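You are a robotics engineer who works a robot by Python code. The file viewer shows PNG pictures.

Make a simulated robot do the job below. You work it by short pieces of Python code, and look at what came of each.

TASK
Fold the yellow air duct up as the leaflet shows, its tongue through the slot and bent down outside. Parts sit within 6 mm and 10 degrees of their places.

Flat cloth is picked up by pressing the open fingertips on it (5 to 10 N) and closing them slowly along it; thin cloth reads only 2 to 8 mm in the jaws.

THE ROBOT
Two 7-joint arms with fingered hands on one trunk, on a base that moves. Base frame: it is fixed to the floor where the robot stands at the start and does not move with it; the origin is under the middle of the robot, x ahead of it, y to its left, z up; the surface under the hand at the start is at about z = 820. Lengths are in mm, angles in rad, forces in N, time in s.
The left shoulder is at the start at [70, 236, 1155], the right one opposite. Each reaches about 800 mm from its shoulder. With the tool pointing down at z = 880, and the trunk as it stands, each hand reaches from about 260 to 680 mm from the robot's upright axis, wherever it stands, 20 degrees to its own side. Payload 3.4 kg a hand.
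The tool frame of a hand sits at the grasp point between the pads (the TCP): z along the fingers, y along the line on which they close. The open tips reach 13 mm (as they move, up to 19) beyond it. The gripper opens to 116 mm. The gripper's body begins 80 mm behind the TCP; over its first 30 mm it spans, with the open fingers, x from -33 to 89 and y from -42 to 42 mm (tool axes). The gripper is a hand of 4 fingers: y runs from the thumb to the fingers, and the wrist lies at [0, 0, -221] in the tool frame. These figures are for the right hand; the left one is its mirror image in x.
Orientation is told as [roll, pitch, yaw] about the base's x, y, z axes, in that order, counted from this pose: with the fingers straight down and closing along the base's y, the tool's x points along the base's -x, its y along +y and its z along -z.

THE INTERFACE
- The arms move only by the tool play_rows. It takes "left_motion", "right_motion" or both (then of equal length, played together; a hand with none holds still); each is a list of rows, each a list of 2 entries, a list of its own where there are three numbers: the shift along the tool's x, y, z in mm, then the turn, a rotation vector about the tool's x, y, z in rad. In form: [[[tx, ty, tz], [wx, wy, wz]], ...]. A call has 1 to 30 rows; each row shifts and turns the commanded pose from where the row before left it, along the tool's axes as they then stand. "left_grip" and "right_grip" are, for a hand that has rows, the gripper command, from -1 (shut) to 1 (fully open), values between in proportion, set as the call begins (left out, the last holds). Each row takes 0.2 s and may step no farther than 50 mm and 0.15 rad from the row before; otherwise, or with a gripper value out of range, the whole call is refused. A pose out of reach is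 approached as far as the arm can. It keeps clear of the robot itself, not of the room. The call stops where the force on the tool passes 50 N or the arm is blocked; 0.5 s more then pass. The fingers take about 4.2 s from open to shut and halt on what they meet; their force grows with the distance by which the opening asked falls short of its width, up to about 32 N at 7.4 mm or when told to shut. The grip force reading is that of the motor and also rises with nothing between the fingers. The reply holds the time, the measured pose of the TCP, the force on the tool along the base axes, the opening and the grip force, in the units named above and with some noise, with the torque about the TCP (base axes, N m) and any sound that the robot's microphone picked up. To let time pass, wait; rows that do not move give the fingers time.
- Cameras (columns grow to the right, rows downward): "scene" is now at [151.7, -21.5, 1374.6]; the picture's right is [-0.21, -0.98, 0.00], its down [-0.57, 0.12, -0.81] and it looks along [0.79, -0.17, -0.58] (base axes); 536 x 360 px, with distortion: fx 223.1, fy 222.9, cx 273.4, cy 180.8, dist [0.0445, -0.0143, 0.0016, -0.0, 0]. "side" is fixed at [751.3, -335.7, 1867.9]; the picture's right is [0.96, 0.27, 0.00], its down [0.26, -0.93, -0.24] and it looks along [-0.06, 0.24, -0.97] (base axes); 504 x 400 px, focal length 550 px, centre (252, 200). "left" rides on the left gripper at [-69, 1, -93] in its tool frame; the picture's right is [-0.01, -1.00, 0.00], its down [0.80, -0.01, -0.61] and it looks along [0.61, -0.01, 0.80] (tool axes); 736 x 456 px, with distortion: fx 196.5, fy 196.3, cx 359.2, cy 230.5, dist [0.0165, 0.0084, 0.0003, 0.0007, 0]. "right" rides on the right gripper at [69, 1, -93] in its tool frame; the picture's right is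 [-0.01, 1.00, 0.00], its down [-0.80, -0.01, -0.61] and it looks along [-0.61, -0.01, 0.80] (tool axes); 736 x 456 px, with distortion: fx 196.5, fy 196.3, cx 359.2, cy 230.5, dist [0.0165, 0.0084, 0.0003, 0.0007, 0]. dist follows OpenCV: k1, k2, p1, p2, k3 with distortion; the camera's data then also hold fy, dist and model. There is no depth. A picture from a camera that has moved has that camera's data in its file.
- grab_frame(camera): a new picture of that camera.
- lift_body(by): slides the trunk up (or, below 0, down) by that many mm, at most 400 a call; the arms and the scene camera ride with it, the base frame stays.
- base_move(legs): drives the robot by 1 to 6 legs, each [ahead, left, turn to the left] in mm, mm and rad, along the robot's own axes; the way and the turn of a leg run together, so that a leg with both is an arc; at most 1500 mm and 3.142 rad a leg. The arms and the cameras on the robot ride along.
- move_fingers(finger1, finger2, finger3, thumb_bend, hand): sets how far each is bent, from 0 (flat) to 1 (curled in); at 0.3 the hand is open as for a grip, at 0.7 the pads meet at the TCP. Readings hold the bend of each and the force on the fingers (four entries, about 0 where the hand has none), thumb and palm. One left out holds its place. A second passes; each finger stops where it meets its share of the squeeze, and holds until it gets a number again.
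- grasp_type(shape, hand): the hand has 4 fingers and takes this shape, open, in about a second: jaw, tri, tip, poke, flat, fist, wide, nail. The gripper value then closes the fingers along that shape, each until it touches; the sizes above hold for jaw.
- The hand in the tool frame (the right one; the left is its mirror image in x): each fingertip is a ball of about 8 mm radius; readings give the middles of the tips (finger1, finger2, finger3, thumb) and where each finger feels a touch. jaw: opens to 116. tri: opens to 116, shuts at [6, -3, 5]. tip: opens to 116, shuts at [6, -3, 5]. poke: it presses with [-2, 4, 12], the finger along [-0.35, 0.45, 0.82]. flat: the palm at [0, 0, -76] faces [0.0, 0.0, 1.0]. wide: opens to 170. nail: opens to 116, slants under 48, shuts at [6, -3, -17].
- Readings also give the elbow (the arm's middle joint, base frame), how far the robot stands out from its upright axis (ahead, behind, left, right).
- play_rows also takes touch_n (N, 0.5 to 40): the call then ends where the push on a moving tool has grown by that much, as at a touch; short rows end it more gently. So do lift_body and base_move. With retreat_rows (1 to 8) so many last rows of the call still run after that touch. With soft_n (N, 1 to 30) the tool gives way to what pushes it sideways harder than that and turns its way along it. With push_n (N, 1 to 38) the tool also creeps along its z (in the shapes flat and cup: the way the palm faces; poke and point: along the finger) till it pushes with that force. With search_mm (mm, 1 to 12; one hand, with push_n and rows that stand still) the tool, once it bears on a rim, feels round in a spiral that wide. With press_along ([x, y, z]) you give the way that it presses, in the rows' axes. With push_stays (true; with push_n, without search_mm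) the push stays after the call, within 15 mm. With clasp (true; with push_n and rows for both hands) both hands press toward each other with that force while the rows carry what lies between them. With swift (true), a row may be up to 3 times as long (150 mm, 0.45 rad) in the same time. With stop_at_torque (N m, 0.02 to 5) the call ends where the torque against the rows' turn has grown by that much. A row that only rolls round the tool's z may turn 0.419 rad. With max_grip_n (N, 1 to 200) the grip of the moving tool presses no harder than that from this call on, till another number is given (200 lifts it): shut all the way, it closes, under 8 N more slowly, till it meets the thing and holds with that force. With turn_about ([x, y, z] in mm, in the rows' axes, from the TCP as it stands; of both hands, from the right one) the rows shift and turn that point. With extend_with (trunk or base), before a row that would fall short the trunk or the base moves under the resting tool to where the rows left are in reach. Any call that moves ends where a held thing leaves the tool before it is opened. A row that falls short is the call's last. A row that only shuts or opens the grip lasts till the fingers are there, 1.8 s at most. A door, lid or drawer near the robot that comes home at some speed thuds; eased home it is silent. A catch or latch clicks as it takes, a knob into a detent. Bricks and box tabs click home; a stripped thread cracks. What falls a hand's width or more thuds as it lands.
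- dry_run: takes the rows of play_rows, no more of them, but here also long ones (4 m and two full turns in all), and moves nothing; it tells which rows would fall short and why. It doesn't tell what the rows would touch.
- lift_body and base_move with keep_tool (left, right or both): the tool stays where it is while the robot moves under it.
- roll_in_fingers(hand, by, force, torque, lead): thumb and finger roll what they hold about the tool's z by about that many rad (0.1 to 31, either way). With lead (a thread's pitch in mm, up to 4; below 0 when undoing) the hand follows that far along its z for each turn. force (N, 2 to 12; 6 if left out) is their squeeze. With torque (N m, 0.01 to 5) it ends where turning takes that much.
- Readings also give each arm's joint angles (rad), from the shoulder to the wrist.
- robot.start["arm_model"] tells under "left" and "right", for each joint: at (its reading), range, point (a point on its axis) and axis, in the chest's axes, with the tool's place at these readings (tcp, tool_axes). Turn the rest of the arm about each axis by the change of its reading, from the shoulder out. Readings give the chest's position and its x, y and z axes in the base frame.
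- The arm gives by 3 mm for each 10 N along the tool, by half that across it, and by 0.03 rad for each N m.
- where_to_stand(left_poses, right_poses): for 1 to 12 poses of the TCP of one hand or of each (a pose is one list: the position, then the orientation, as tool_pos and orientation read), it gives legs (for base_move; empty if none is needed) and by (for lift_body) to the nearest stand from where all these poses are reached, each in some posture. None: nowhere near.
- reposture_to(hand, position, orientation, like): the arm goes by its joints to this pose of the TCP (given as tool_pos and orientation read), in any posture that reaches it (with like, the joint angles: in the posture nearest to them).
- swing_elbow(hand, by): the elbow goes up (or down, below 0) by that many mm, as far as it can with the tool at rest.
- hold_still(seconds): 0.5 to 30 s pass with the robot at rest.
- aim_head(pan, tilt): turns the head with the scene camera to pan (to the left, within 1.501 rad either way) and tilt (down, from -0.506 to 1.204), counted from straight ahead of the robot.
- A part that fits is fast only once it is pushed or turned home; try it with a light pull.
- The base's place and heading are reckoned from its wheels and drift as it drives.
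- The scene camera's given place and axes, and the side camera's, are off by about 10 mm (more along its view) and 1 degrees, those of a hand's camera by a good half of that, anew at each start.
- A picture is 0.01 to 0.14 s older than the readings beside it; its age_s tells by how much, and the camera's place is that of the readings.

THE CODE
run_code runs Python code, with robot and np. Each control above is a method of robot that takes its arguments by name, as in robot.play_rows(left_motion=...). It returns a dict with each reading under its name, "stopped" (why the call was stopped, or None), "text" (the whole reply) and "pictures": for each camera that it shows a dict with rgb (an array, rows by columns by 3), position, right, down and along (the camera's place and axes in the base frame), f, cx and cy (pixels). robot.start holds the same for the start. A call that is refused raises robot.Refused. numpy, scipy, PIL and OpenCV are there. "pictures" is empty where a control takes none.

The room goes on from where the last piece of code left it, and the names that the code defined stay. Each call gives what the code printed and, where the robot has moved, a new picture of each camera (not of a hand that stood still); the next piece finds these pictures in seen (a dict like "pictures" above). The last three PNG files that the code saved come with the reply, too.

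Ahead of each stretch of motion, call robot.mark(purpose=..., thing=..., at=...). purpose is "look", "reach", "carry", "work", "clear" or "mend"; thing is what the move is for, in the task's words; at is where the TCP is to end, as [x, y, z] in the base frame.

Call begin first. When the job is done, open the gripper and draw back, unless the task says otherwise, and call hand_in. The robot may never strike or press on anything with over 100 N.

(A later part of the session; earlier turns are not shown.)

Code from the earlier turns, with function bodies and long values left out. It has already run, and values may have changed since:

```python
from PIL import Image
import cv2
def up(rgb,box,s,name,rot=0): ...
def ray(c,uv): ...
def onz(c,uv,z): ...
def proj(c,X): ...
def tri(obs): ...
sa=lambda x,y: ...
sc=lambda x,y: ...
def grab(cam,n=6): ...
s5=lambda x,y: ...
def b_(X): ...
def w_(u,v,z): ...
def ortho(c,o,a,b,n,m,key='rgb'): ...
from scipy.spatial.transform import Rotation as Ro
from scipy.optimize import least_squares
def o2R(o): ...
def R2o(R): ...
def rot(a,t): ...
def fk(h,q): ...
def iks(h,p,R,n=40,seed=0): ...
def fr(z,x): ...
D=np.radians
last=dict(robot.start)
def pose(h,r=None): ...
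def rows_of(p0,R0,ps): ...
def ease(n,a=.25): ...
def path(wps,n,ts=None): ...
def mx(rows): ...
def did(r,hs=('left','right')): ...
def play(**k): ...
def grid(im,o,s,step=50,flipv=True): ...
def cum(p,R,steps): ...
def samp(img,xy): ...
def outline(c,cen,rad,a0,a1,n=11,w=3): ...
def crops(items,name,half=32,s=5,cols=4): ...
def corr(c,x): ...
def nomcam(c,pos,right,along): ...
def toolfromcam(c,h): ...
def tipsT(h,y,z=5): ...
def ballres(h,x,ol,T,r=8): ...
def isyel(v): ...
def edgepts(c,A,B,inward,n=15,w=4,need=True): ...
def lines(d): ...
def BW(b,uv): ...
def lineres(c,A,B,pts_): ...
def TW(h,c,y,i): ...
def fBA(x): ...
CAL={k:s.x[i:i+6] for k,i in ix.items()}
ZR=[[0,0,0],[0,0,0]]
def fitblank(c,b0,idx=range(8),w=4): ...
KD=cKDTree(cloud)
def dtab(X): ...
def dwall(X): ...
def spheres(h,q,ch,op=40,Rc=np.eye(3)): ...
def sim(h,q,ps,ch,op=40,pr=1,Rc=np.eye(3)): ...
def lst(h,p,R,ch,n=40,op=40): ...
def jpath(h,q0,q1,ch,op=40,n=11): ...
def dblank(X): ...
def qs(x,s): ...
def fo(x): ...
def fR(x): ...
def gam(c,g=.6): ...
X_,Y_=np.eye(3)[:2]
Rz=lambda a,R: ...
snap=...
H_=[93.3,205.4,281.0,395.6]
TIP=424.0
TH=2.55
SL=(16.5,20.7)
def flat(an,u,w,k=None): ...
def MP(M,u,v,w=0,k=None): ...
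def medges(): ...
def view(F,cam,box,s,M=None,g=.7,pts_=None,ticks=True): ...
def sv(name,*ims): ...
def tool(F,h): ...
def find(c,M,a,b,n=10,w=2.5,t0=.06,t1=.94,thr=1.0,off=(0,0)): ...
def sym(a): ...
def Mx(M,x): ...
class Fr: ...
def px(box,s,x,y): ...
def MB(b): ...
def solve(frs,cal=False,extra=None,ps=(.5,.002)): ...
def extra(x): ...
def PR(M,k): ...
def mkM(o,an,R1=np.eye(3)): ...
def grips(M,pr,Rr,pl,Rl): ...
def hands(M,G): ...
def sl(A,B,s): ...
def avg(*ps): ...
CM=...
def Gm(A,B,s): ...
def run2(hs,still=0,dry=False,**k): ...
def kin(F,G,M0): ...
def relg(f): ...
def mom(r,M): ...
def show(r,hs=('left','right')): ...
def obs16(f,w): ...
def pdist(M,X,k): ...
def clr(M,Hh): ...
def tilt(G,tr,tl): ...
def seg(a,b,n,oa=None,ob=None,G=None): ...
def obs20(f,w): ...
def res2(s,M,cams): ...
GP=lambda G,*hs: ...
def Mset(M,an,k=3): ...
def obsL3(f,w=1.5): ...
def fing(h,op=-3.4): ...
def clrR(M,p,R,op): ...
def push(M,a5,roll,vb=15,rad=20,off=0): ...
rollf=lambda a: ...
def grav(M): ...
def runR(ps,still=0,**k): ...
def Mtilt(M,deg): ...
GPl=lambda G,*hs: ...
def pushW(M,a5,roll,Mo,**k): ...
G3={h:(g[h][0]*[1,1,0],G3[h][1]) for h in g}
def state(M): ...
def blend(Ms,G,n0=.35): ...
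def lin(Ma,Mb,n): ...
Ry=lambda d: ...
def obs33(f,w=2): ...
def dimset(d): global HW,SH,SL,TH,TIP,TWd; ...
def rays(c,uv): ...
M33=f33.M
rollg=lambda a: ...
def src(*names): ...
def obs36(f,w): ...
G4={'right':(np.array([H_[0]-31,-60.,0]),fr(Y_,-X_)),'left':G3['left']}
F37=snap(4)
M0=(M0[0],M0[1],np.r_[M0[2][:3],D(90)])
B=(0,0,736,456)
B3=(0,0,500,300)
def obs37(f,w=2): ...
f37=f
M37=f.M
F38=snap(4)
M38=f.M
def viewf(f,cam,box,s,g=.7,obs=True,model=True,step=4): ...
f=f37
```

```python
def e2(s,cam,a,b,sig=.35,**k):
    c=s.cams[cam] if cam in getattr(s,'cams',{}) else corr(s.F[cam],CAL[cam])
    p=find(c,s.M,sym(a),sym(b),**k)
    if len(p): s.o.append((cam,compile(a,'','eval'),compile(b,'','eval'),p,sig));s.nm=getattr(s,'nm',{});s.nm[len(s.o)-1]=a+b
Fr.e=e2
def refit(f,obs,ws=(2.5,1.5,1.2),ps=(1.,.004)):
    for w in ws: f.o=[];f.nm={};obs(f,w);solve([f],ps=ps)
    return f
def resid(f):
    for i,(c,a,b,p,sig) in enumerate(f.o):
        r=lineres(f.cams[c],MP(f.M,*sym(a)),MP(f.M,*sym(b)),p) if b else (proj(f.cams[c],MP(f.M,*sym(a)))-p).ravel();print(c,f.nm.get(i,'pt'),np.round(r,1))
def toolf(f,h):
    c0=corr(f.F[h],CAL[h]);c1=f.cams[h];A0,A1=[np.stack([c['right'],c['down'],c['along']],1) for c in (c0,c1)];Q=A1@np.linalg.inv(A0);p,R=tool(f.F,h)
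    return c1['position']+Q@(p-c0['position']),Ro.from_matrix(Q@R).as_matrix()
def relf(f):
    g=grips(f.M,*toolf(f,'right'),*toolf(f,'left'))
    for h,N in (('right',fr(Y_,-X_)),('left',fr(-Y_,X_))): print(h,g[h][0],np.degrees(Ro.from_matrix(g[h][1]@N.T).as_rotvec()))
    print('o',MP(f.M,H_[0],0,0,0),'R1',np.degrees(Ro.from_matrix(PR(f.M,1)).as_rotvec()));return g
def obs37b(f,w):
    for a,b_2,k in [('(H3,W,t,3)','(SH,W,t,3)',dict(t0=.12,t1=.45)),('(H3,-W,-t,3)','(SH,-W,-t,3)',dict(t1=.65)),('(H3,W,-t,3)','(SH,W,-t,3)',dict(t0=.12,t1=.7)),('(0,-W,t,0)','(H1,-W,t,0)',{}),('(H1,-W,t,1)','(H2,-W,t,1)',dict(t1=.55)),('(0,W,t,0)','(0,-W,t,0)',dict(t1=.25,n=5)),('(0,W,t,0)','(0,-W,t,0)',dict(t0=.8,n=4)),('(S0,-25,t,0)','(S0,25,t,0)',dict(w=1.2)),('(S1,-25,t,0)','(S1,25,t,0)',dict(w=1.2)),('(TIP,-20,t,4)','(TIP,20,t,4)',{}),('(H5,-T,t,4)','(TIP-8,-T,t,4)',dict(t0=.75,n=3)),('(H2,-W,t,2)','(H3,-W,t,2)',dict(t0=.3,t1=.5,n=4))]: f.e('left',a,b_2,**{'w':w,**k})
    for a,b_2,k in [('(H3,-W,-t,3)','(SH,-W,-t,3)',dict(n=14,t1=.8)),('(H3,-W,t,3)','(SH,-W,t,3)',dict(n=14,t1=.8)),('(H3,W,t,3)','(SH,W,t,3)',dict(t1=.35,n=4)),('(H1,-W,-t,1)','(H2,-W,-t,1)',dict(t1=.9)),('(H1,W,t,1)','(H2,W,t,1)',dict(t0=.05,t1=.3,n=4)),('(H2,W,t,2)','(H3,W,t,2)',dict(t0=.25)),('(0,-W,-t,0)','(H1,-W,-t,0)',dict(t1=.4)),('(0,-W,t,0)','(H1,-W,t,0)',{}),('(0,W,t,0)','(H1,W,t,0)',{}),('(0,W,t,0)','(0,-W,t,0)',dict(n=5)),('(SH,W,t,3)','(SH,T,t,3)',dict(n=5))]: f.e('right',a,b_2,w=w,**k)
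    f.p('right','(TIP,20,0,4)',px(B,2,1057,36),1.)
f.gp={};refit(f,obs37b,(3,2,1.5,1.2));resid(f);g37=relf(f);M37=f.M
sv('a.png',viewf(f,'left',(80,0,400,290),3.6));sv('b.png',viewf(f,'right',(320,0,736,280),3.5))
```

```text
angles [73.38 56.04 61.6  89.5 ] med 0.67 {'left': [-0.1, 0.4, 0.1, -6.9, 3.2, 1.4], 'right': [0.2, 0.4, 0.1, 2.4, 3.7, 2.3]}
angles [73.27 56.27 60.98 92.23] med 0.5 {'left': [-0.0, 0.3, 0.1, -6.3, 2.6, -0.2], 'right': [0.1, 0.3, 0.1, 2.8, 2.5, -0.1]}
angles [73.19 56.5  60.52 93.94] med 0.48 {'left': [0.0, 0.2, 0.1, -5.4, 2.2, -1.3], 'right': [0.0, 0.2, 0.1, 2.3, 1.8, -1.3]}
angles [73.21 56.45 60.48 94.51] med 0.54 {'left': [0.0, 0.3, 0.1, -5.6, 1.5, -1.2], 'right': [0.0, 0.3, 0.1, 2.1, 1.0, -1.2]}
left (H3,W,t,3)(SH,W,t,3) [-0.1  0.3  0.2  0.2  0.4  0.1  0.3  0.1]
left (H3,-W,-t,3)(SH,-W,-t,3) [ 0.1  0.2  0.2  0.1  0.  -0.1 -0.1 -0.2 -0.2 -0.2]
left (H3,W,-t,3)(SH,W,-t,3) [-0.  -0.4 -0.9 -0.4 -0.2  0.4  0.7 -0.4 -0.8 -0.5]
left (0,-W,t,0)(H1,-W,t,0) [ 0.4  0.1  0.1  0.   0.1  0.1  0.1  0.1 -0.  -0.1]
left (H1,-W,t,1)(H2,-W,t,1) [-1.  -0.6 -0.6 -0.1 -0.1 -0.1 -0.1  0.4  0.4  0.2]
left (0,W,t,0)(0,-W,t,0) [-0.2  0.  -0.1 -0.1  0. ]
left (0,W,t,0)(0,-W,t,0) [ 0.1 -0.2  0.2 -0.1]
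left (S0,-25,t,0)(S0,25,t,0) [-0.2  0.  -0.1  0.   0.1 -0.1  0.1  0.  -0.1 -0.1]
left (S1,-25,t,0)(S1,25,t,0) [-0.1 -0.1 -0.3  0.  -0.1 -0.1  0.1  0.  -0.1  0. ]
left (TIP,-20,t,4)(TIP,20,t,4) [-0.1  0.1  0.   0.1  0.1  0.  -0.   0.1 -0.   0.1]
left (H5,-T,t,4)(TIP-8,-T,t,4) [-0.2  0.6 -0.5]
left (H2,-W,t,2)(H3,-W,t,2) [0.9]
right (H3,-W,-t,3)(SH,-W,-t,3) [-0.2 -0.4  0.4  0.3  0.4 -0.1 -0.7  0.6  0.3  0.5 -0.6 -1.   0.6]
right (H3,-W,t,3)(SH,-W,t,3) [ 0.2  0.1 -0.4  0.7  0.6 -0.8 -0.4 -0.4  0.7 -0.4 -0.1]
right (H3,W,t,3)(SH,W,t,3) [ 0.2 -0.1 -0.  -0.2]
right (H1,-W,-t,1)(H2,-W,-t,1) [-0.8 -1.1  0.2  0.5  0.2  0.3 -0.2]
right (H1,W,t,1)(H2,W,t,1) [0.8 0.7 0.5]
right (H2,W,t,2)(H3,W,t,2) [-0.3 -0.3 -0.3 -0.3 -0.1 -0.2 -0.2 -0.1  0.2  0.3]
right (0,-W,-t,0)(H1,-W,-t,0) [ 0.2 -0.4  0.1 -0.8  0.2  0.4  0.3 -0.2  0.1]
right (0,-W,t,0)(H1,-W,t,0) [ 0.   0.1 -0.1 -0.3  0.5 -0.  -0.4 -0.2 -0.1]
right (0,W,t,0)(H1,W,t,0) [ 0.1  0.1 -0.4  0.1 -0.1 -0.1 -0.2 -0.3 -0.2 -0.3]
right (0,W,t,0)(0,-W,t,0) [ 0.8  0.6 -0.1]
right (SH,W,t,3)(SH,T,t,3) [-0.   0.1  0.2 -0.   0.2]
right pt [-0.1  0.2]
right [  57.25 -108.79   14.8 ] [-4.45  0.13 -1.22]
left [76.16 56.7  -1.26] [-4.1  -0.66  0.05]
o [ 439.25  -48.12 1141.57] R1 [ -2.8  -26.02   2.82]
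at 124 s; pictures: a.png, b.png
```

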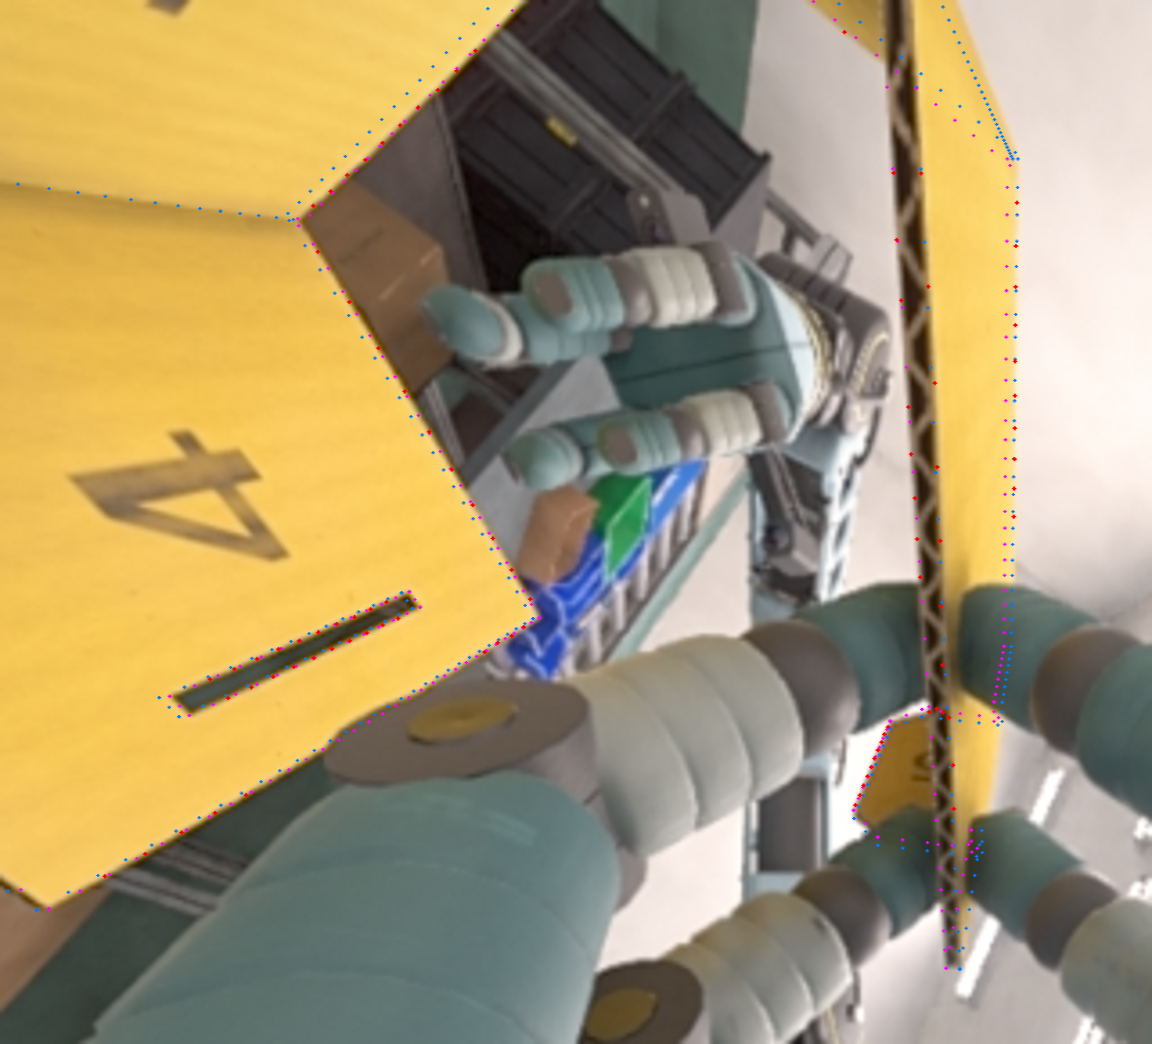

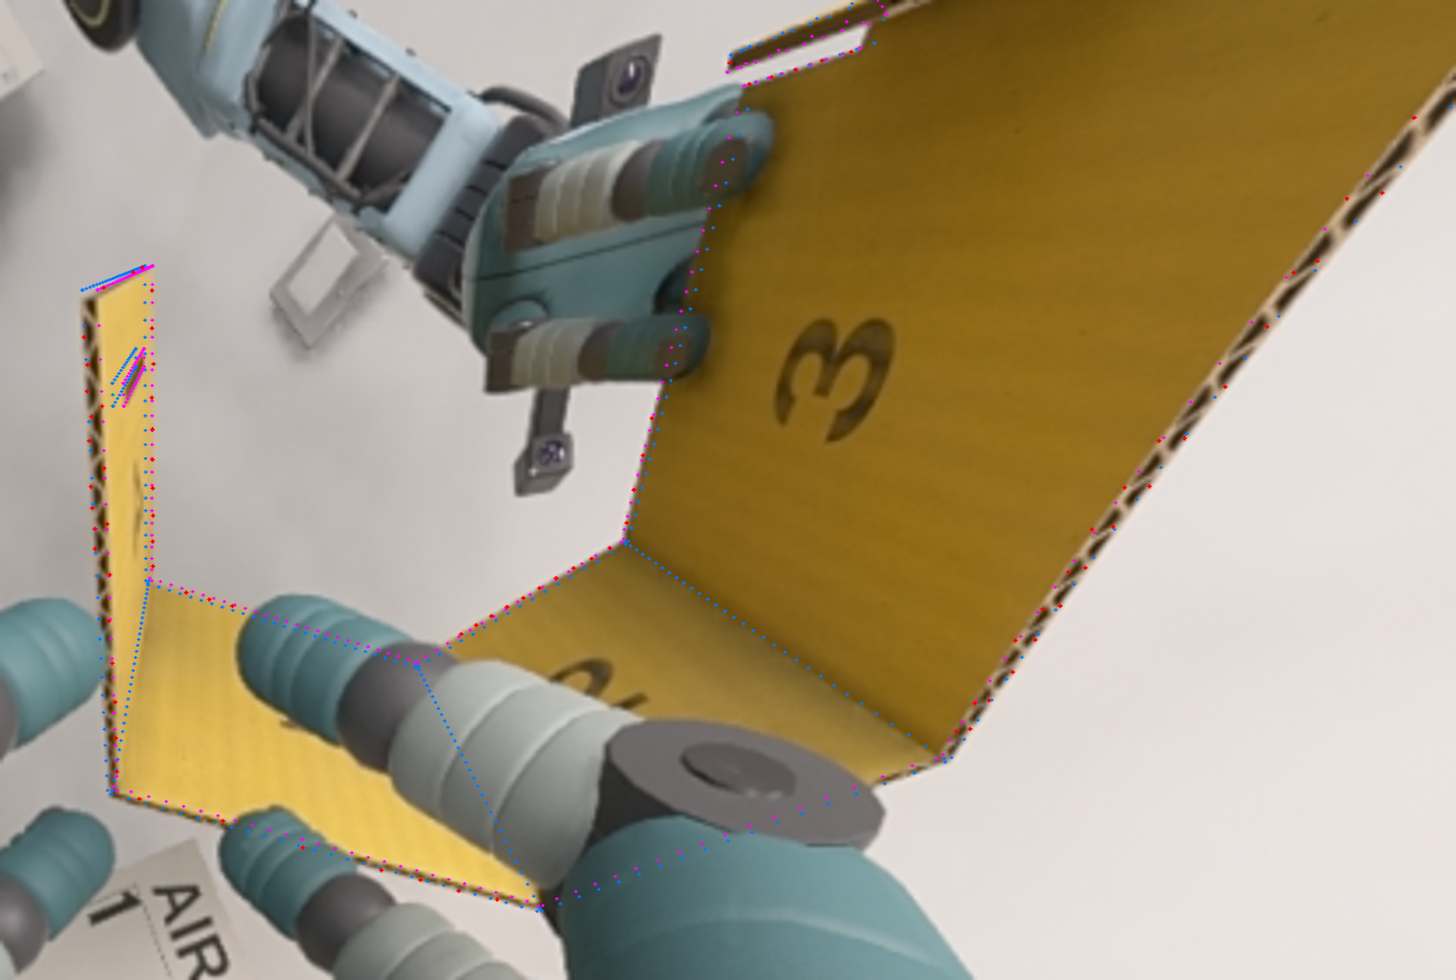

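```python
def tocmd(h,Tfit,T):
    p0,R0=Tfit;pc,Rc=CM[h];return (pc+Rc@(R0.T@(T[0]-p0)),Rc@R0.T@T[1])
Tf=toolf(f37,'right');V=M37[1][:,1]
G4['right']=(np.array([H_[0]-31,-59.5,0.3]),fr(Y_,-X_))
pg,Rg=hands(M37,G4)['right']
ps=path([CM['right'],tocmd('right',Tf,(pg-V*23,Rg)),tocmd('right',Tf,(pg-V*11,Rg)),tocmd('right',Tf,(pg,Rg))],8)
for p,R in ps: print(p.round(1),clrR(M37,p,R,19).round(1))
robot.mark(purpose='reach',thing='panel 4 of the yellow air duct',at=pg.tolist())
r=runR(ps)
F39=snap(3)
sv('a.png',view(F39,'left',(80,0,400,290),3,M37));sv('b.png',view(F39,'right',(200,0,736,330),2.6,M37))
```

```text
[ 429.3 -153.1 1183. ] [ 29.8  33.6  86.1 109.7 122.4]
[ 426.6 -148.  1178.4] [ 24.9  28.6  86.2 111.7 123.7]
[ 423.8 -140.7 1173.6] [ 19.   21.5  85.6 113.4 124.1]
[ 422.1 -132.9 1170.6] [ 13.7  14.6  82.9 113.1 122.8]
[ 421.5 -124.4 1169.7] [  9.    9.6  78.6 110.3 119.3]
[ 421.2 -115.4 1169.2] [  7.3   8.1  74.1 107.  114.9]
[ 421.  -108.8 1168.8] [  7.3   8.   71.3 105.  111.2]
[ 420.9 -106.6 1168.7] [  7.3   8.   70.4 104.4 110. ]
[9.21 0.03] every row is in reach
t 125.9 stopped None chest [2.0, -0.4, 1421.2]
  * right joints allow a turn about the tool's z of [1.047, -5.411]
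r tool_pos=[421.2, -107.6, 1169.9] orientation=[1.477, 0.825, -0.033] contact_force=[-0.8, 0.2, 0.4] torque=[0.0, 0.0, 0.01] opening=19.2 finger forces=[0.0, 0.0, 0.0, 0.0, 0.0, 0.0] joint angles=[0.564, 1.018, -1.019, 1.632, -0.407, 1.061, 2.075] elbow=[170.7, -457.9, 1289.4]
off [ 0.31 -1.02  1.22]
at 126 s; pictures: scene, right, side, a.png, b.png
```

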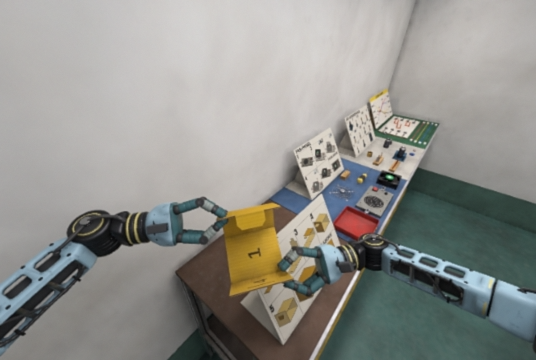

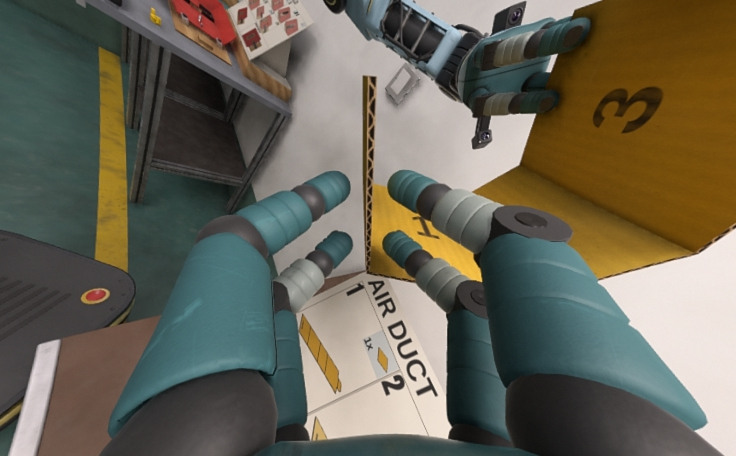

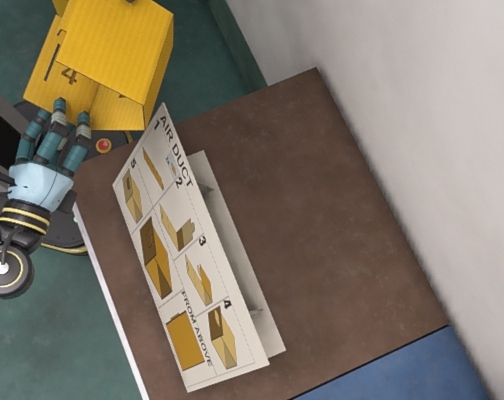

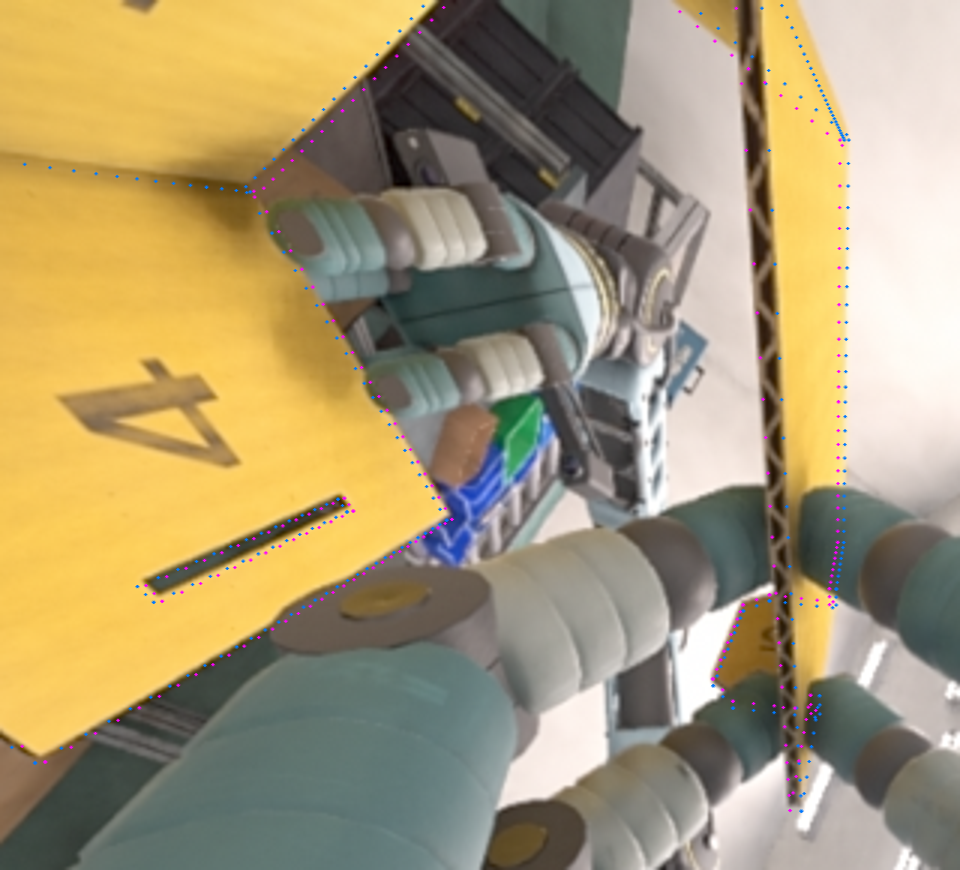

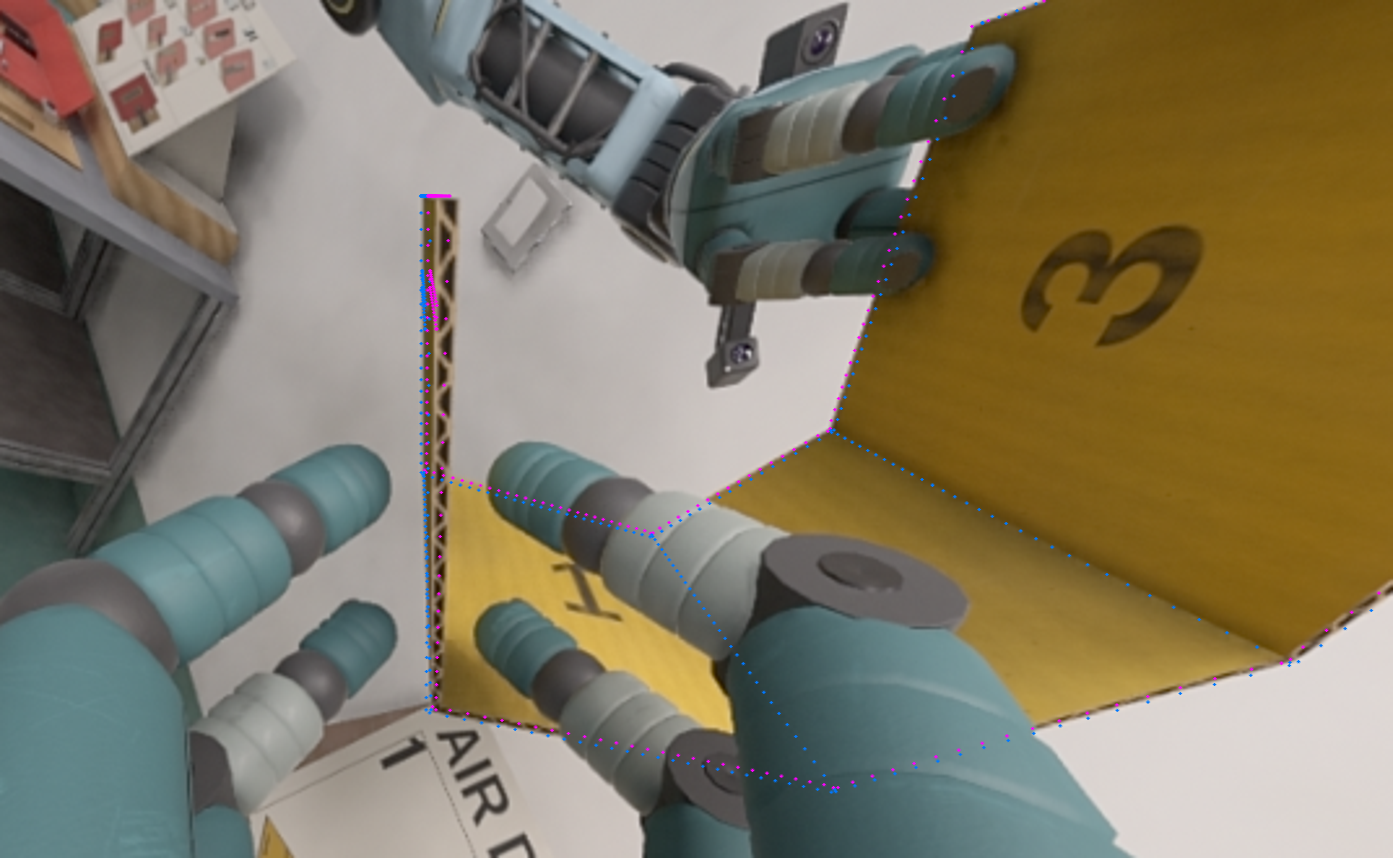

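```python
r=play(right_motion=[ZR],right_grip=-1,max_grip_n=22)
print(r['right_fingertips'],r['right_touch'],r['right_finger_force'])
F40=snap(4)
sv('a.png',view(F40,'left',(80,0,400,290),3,M37));sv('b.png',view(F40,'right',(200,0,736,330),2.6,M37))
```

```text
t 127.3 stopped None chest [2.0, -0.4, 1421.2]
  * left_mean force [0.34, 0.08, 0.1]
  * right_mean force [-0.12, -0.23, 0.08]
  * right joints allow a turn about the tool's z of [1.047, -5.411]
r tool_pos=[421.1, -107.5, 1169.6] orientation=[1.473, 0.823, -0.035] contact_force=[-0.1, 0.0, 0.2] torque=[-0.01, -0.03, -0.04] opening=1.5 finger forces=[17.8, 18.9, 18.9, 0.1, 17.7, 0.0] joint angles=[0.562, 1.018, -1.019, 1.634, -0.407, 1.059, 2.073] elbow=[168.3, -456.2, 1291.2]
[[19.2, 6.6, 3.3], [-18.5, 6.5, 3.9], [-19.1, -6.0, 4.4], [19.0, -5.5, 2.5]] [[19.1, 0.9, 3.5], [-19.2, 1.6, 3.7], [-19.1, -0.8, 3.7], [19.0, -1.9, 2.1]] 22.5
at 127 s; pictures: scene, right, side, a.png, b.png
```

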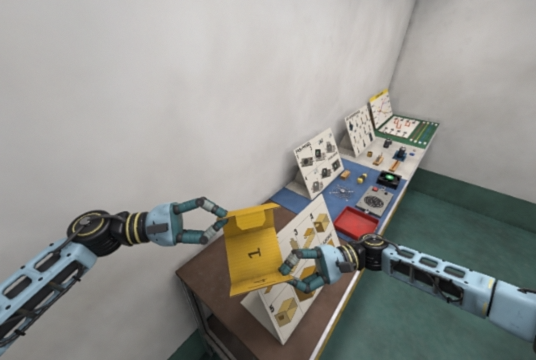

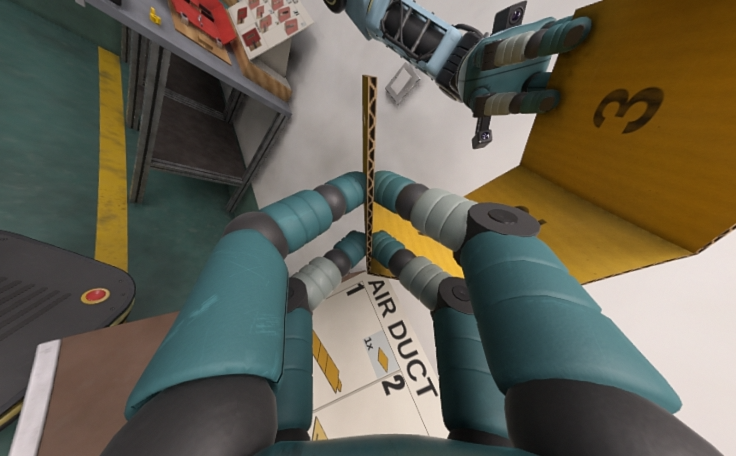

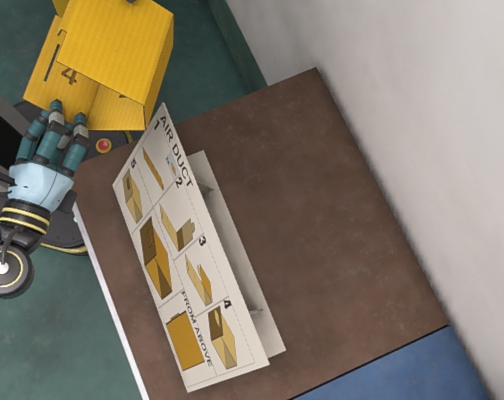

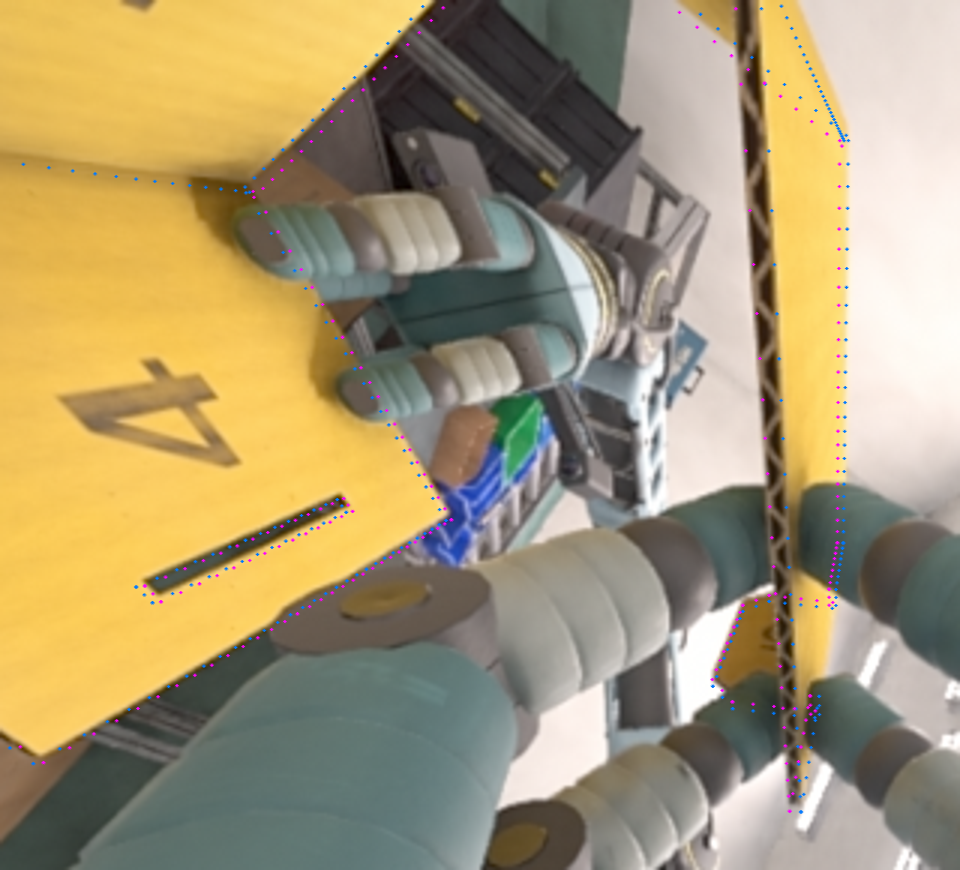

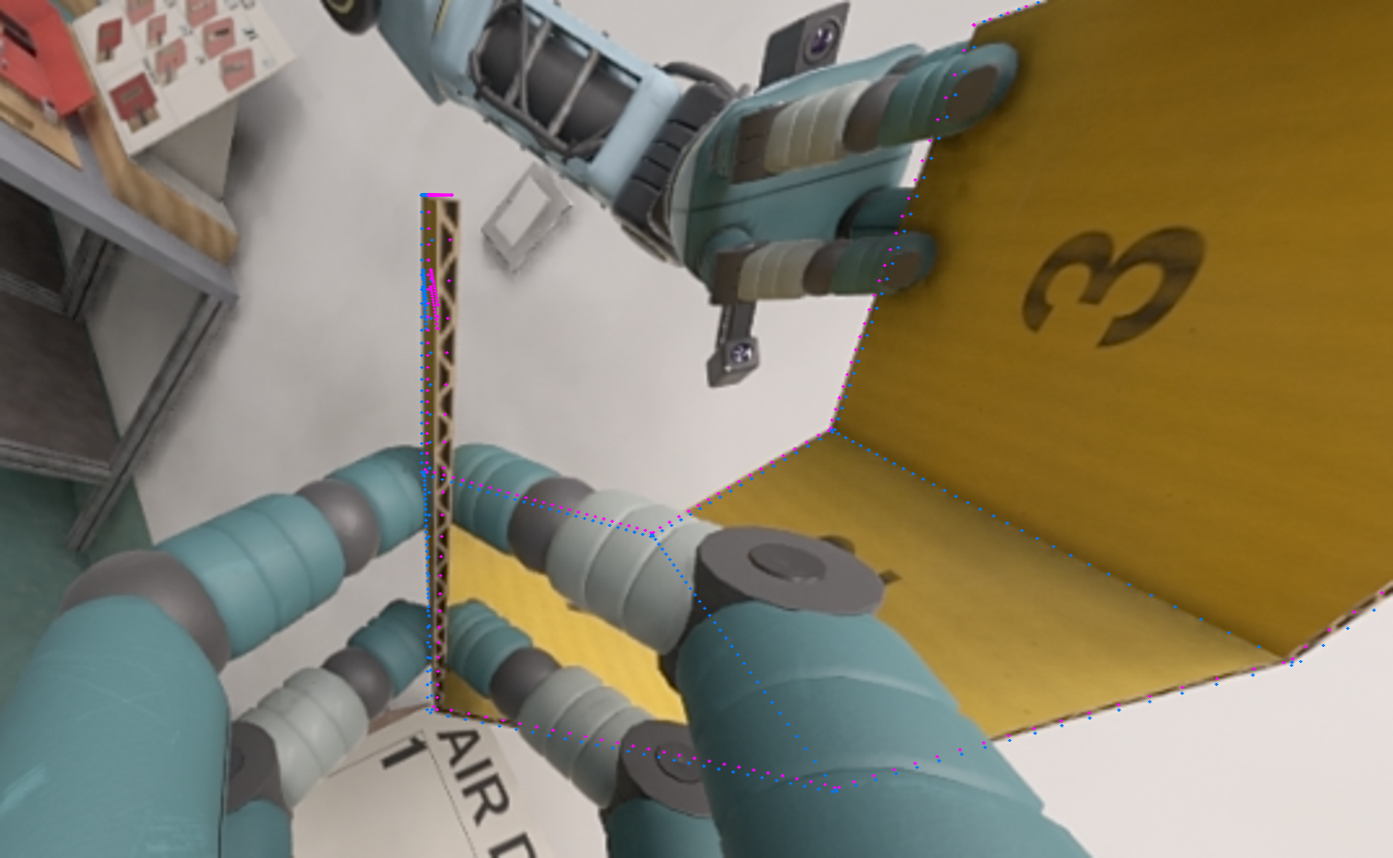

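```python
def obs40(f,w):
    for a,b_2,k in [('(H3,W,t,3)','(SH,W,t,3)',dict(t0=.12,t1=.45)),('(H3,-W,-t,3)','(SH,-W,-t,3)',dict(t1=.65)),('(H3,W,-t,3)','(SH,W,-t,3)',dict(t0=.12,t1=.7)),('(0,-W,t,0)','(H1,-W,t,0)',dict(t1=.3,n=5)),('(H1,-W,t,1)','(H2,-W,t,1)',dict(t1=.55)),('(0,W,t,0)','(0,-W,t,0)',dict(t1=.25,n=5)),('(0,W,t,0)','(0,-W,t,0)',dict(t0=.8,n=4)),('(S0,-25,t,0)','(S0,25,t,0)',dict(w=1.2)),('(S1,-25,t,0)','(S1,25,t,0)',dict(w=1.2)),('(TIP,-20,t,4)','(TIP,20,t,4)',{})]: f.e('left',a,b_2,**{'w':w,**k})
    for a,b_2,k in [('(H3,-W,-t,3)','(SH,-W,-t,3)',dict(n=4,t0=.02,t1=.1)),('(H3,W,t,3)','(SH,W,t,3)',dict(t1=.35,n=5)),('(H1,-W,-t,1)','(H2,-W,-t,1)',dict(t1=.25,n=4)),('(H2,-W,-t,2)','(H3,-W,-t,2)',dict(t0=.5,n=6)),('(H2,W,t,2)','(H3,W,t,2)',dict(t0=.3)),('(0,-W,t,0)','(H1,-W,t,0)',dict(t1=.3)),('(0,W,-t,0)','(H1,W,-t,0)',dict(t1=.7)),('(SH,W,t,3)','(SH,T,t,3)',dict(n=5,t1=.6))]: f.e('right',a,b_2,w=w,**k)
    f.p('right','(0,-W,t,0)',px((200,0),2.6,460,199),.4);f.p('left','(0,W,t,0)',px((80,0),3,39,756),.5)
f40=Fr(F40,M37,(.2,.2,.2,.02));f40.gp={};refit(f40,obs40,(3,2,1.3));g40=relf(f40);M40=f40.M
SC=H_[0]-np.mean(SL);L1,L2,L3=np.diff(H_);LT=TIP-H_[3]
def angD(lam,n,s):
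    # hinge D at n (outward of the wall's mid-plane) and s (above the slot centre); returns a1,a2,a3
    def f(x):
        a=flat(D(np.array([x[0],x[1],270-lam-x[0]-x[1],0])),H_[3],0,3);return [a[0]-(np.mean(SL)-s),a[1]+n]
    x=least_squares(f,[90-lam*.8,90+lam*.8]).x;return np.array([x[0],x[1],270-lam-x.sum()])
for gl in ((76,56.7),(56,60),(50,60),(44,60)):
    G={'right':(np.r_[g40['right'][0][:2],0],fr(Y_,-X_)),'left':(np.r_[gl,0],fr(-Y_,X_))}
    print(gl,[(lam,clr(M,hands(M,G))[:2].round(1).tolist()) for lam in (20,30,40,45,50) for M in [mkM([0,0,0],angD(lam,1.5,0))]])
for lam in (55,60,65,70):
    b=D(91-lam);print(lam,angD(lam,-1.1-LT*np.cos(b),LT*np.sin(b)))
print(angD(45,1.5,0),angD(40,1.5,0),angD(0,2.3,0),TH,SL)
```

```text
angles [73.18 55.83 60.97 94.14] med 0.41 {'left': [0.4, 0.6, 0.0, -1.8, 1.2, 1.5], 'right': [-0.3, 0.6, 0.1, -0.5, -0.6, 2.2]}
angles [73.47 55.56 61.1  94.41] med 0.36 {'left': [0.4, 0.5, -0.0, -2.3, 1.9, 1.3], 'right': [-0.4, 0.5, 0.1, 0.3, -0.1, 1.6]}
angles [73.37 55.63 61.06 94.47] med 0.33 {'left': [0.5, 0.5, -0.0, -2.3, 2.0, 1.3], 'right': [-0.4, 0.5, 0.0, 0.3, -0.1, 1.6]}
right [ 60.57 -58.97   0.18] [ 0.26  0.08 -0.56]
left [76.73 56.53 -1.12] [-4.2  -0.87  0.2 ]
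o [ 439.79  -48.16 1141.42] R1 [ -2.67 -26.13   3.24]
(76, 56.7) [(20, [5.3, 0.3]), (30, [1.8, -3.3]), (40, [-2.9, -7.5]), (45, [-5.1, -8.7]), (50, [-6.5, -8.4])]
(56, 60) [(20, [5.3, 19.1]), (30, [1.8, 13.5]), (40, [-2.9, 7.4]), (45, [-5.1, 4.4]), (50, [-6.5, 1.6])]
(50, 60) [(20, [5.3, 22.5]), (30, [1.8, 18.2]), (40, [-2.9, 11.6]), (45, [-5.1, 8.0]), (50, [-6.5, 4.5])]
(44, 60) [(20, [5.3, 16.7]), (30, [1.8, 16.7]), (40, [-2.9, 15.5]), (45, [-5.1, 11.7]), (50, [-6.5, 7.9])]
55 [ 46.28 127.3   41.43]
60 [ 40.84 132.24  36.92]
65 [ 35.32 137.14  32.55]
70 [ 29.68 141.97  28.35]
[ 43.27 134.8   46.93] [ 48.5  129.86  51.64] [89.61 90.4  89.99] 2.227589880953045 (np.float64(16.266467990304122), np.float64(20.26382372786264))
at 127 s; pictures: none, as the robot has not moved
```

```python
G5={h:g40[h] for h in g40}
print([(lam,clr(M,hands(M,G5))[:2].round(1).tolist()) for lam in (15,20,25,30) for M in [mkM([0,0,0],angD(lam,0,0))]])
def mkW(A,wd,an,a5): return mkM(A,np.r_[an[:3],a5],Ry(wd-180+an[0]))
def wf(M,u,w,k):
    a=flat(M[2],u,w,k);return np.array([-a[1],np.mean(SL)-a[0]])   # (n outward, s above the slot centre)
def rep(M):
    an=np.degrees(M[2]);lam=270-an[:3].sum();print('lam %.1f beta %.1f'%(lam,an[3]-lam),'D',wf(M,H_[3],0,3),'tip',wf(M,TIP,0,4),'an',an.round(1))
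A0=np.array([440,-40,1225.]);a5=93.5;lam=64;b=D(a5-lam);ell=LT+9
Mb=mkW(A0,112,angD(lam,-ell*np.cos(b),ell*np.sin(b)),a5);rep(Mb)
Ms=lin(M40,Mb,14);hs=blend(Ms,G5)
for M in Ms[::2]:
    X=np.array([MP(M,u,v) for u in np.linspace(0,386,60) for v in np.linspace(-65,65,10)]);print(KD.query(X)[0].min().round(),end=' ');rep(M)
ch=np.array(last['chest position'])
for h in ('left','right'): sim(h,last[h+'_joint angles'],[x[h] for x in hs],ch,0,6)
run2(hs,dry=True)
```

```text
[(15, [5.1, 4.0]), (20, [5.3, 2.3]), (25, [4.4, 0.5]), (30, [2.3, -1.4])]
lam 64.0 beta 29.5 D [-32.14  18.18] tip [-7.83  4.43] an [ 40.9 132.2  32.9  93.5]
clear [ 5.2  13.74  6.72] start off {'right': array([ 0.12, -0.02,  0.24]), 'left': array([-0.17, -1.08, -0.52])}
86.0 lam 79.9 beta 14.5 D [-145.16   52.91] tip [-118.13   45.9 ] an [73.4 55.6 61.1 94.5]
87.0 lam 79.1 beta 15.3 D [-140.44   51.73] tip [-113.51   44.34] an [71.6 59.8 59.5 94.4]
92.0 lam 76.5 beta 17.8 D [-125.15   47.73] tip [-98.56  39.21] an [66.3 72.2 55.  94.3]
96.0 lam 73.5 beta 20.6 D [-105.33   42.15] tip [-79.19  32.32] an [60.2 86.7 49.7 94.1]
95.0 lam 70.5 beta 23.4 D [-83.62  35.57] tip [-58.    24.46] an [ 54.1 101.1  44.3  93.9]
92.0 lam 67.4 beta 26.3 D [-60.32  28.  ] tip [-35.27  15.64] an [ 47.9 115.6  39.   93.7]
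90.0 lam 64.9 beta 28.7 D [-39.31  20.75] tip [-14.82   7.34] an [ 42.7 128.   34.4  93.6]
90.0 lam 64.0 beta 29.5 D [-32.14  18.18] tip [-7.83  4.43] an [ 40.9 132.2  32.9  93.5]
0 [ 0.73  0.72 -0.79  1.65 -0.71  0.95 -0.73] err 0.000 elb [ 231.  401. 1272.] tab 423 leaf 183 wall 150
6 [ 0.77  0.72 -0.82  1.64 -0.72  0.96 -0.67] err 0.000 elb [ 235.  400. 1277.] tab 421 leaf 182 wall 149
12 [ 0.74  0.77 -0.83  1.72 -0.72  0.95 -0.62] err 0.000 elb [ 226.  410. 1279.] tab 414 leaf 184 wall 162
13 [ 0.74  0.77 -0.83  1.72 -0.72  0.95 -0.62] err 0.000 elb [ 226.  411. 1279.] tab 414 leaf 185 wall 162
0 [ 0.57  1.   -1.02  1.61 -0.41  1.07  2.08] err 0.000 elb [ 172. -454. 1289.] tab 294 leaf 128 wall 444
6 [ 0.62  1.06 -1.02  1.71 -0.35  1.02  2.31] err 0.000 elb [ 171. -463. 1304.] tab 339 leaf 150 wall 439
12 [ 0.68  1.12 -1.02  1.8  -0.29  0.95  2.54] err 0.000 elb [ 170. -471. 1321.] tab 383 leaf 178 wall 435
13 [ 0.68  1.12 -1.02  1.81 -0.29  0.95  2.54] err 0.000 elb [ 170. -472. 1322.] tab 384 leaf 179 wall 435
{'left_motion': array([5.26, 0.01]), 'right_motion': array([8.24, 0.04])}
every row is in reach
at 127 s; pictures: scene, side
```

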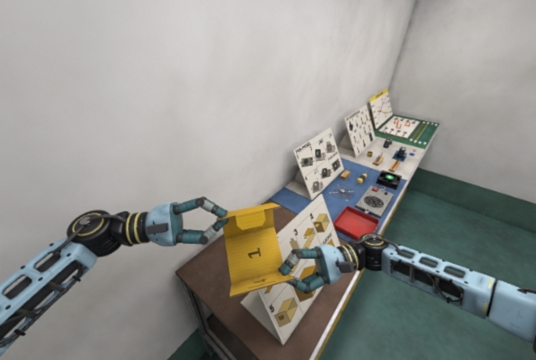

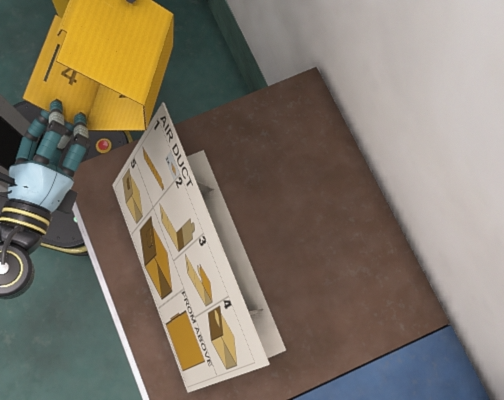

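```python
Gc=grips(M40,*CM['right'],*CM['left']);hs=blend(Ms,Gc)
robot.mark(purpose='work',thing='fold the yellow air duct: bring the tongue to the slot',at=hs[-1]['left'][0].tolist())
r=run2(hs,still=2);Mc=Mb
F41=snap(6)
sv('a.png',view(F41,'left',(150,0,450,290),3.4,Mb));sv('b.png',view(F41,'right',(250,0,636,330),3,Mb));sv('c.png',view(F41,'side',(0,0,200,160),5,Mb),view(F41,'scene',(200,180,320,300),5,Mb))
```

```text
clear [ 5.39 12.72  6.72] start off {'right': array([0., 0., 0.]), 'left': array([ 0., -0.,  0.])}
{'left_motion': array([5.27, 0.01]), 'right_motion': array([8.26, 0.03])}
every row is in reach
t 130.7 stopped None chest [2.0, -0.4, 1421.2]
  * left_mean force [1.36, 1.07, -0.16]
  * right_mean force [-1.49, -0.69, -0.04]
  * left joints allow a turn about the tool's z of [2.618, -4.712]
  * right joints allow a turn about the tool's z of [0.524, -6.109]
l tool_pos=[463.6, 15.3, 1298.0] orientation=[-1.501, 0.711, 0.002] contact_force=[1.1, 0.6, 0.5] torque=[0.06, -0.1, 0.12] opening=0.0 finger forces=[19.6, 21.7, 20.1, 0.0, 22.2, 0.0] joint angles=[0.728, 0.782, -0.826, 1.749, -0.73, 0.932, -0.625] elbow=[222.1, 413.1, 1279.6]
r tool_pos=[427.5, -101.1, 1254.6] orientation=[1.555, 1.185, -0.022] contact_force=[-1.4, -1.5, -0.7] torque=[-0.05, 0.07, 0.03] opening=1.5 finger forces=[19.6, 19.4, 21.9, 0.0, 18.6, 0.1] joint angles=[0.677, 1.136, -1.018, 1.827, -0.281, 0.946, 2.534] elbow=[168.3, -475.6, 1323.2]
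right off [-0.87 -2.09 -0.35] [-0.01 -0.06 -0.08]
left off [ 0.57 -0.2  -0.43] [-0.05 -0.11  0.3 ]
at 131 s; pictures: scene, right, left, side, a.png, b.png, c.png
```

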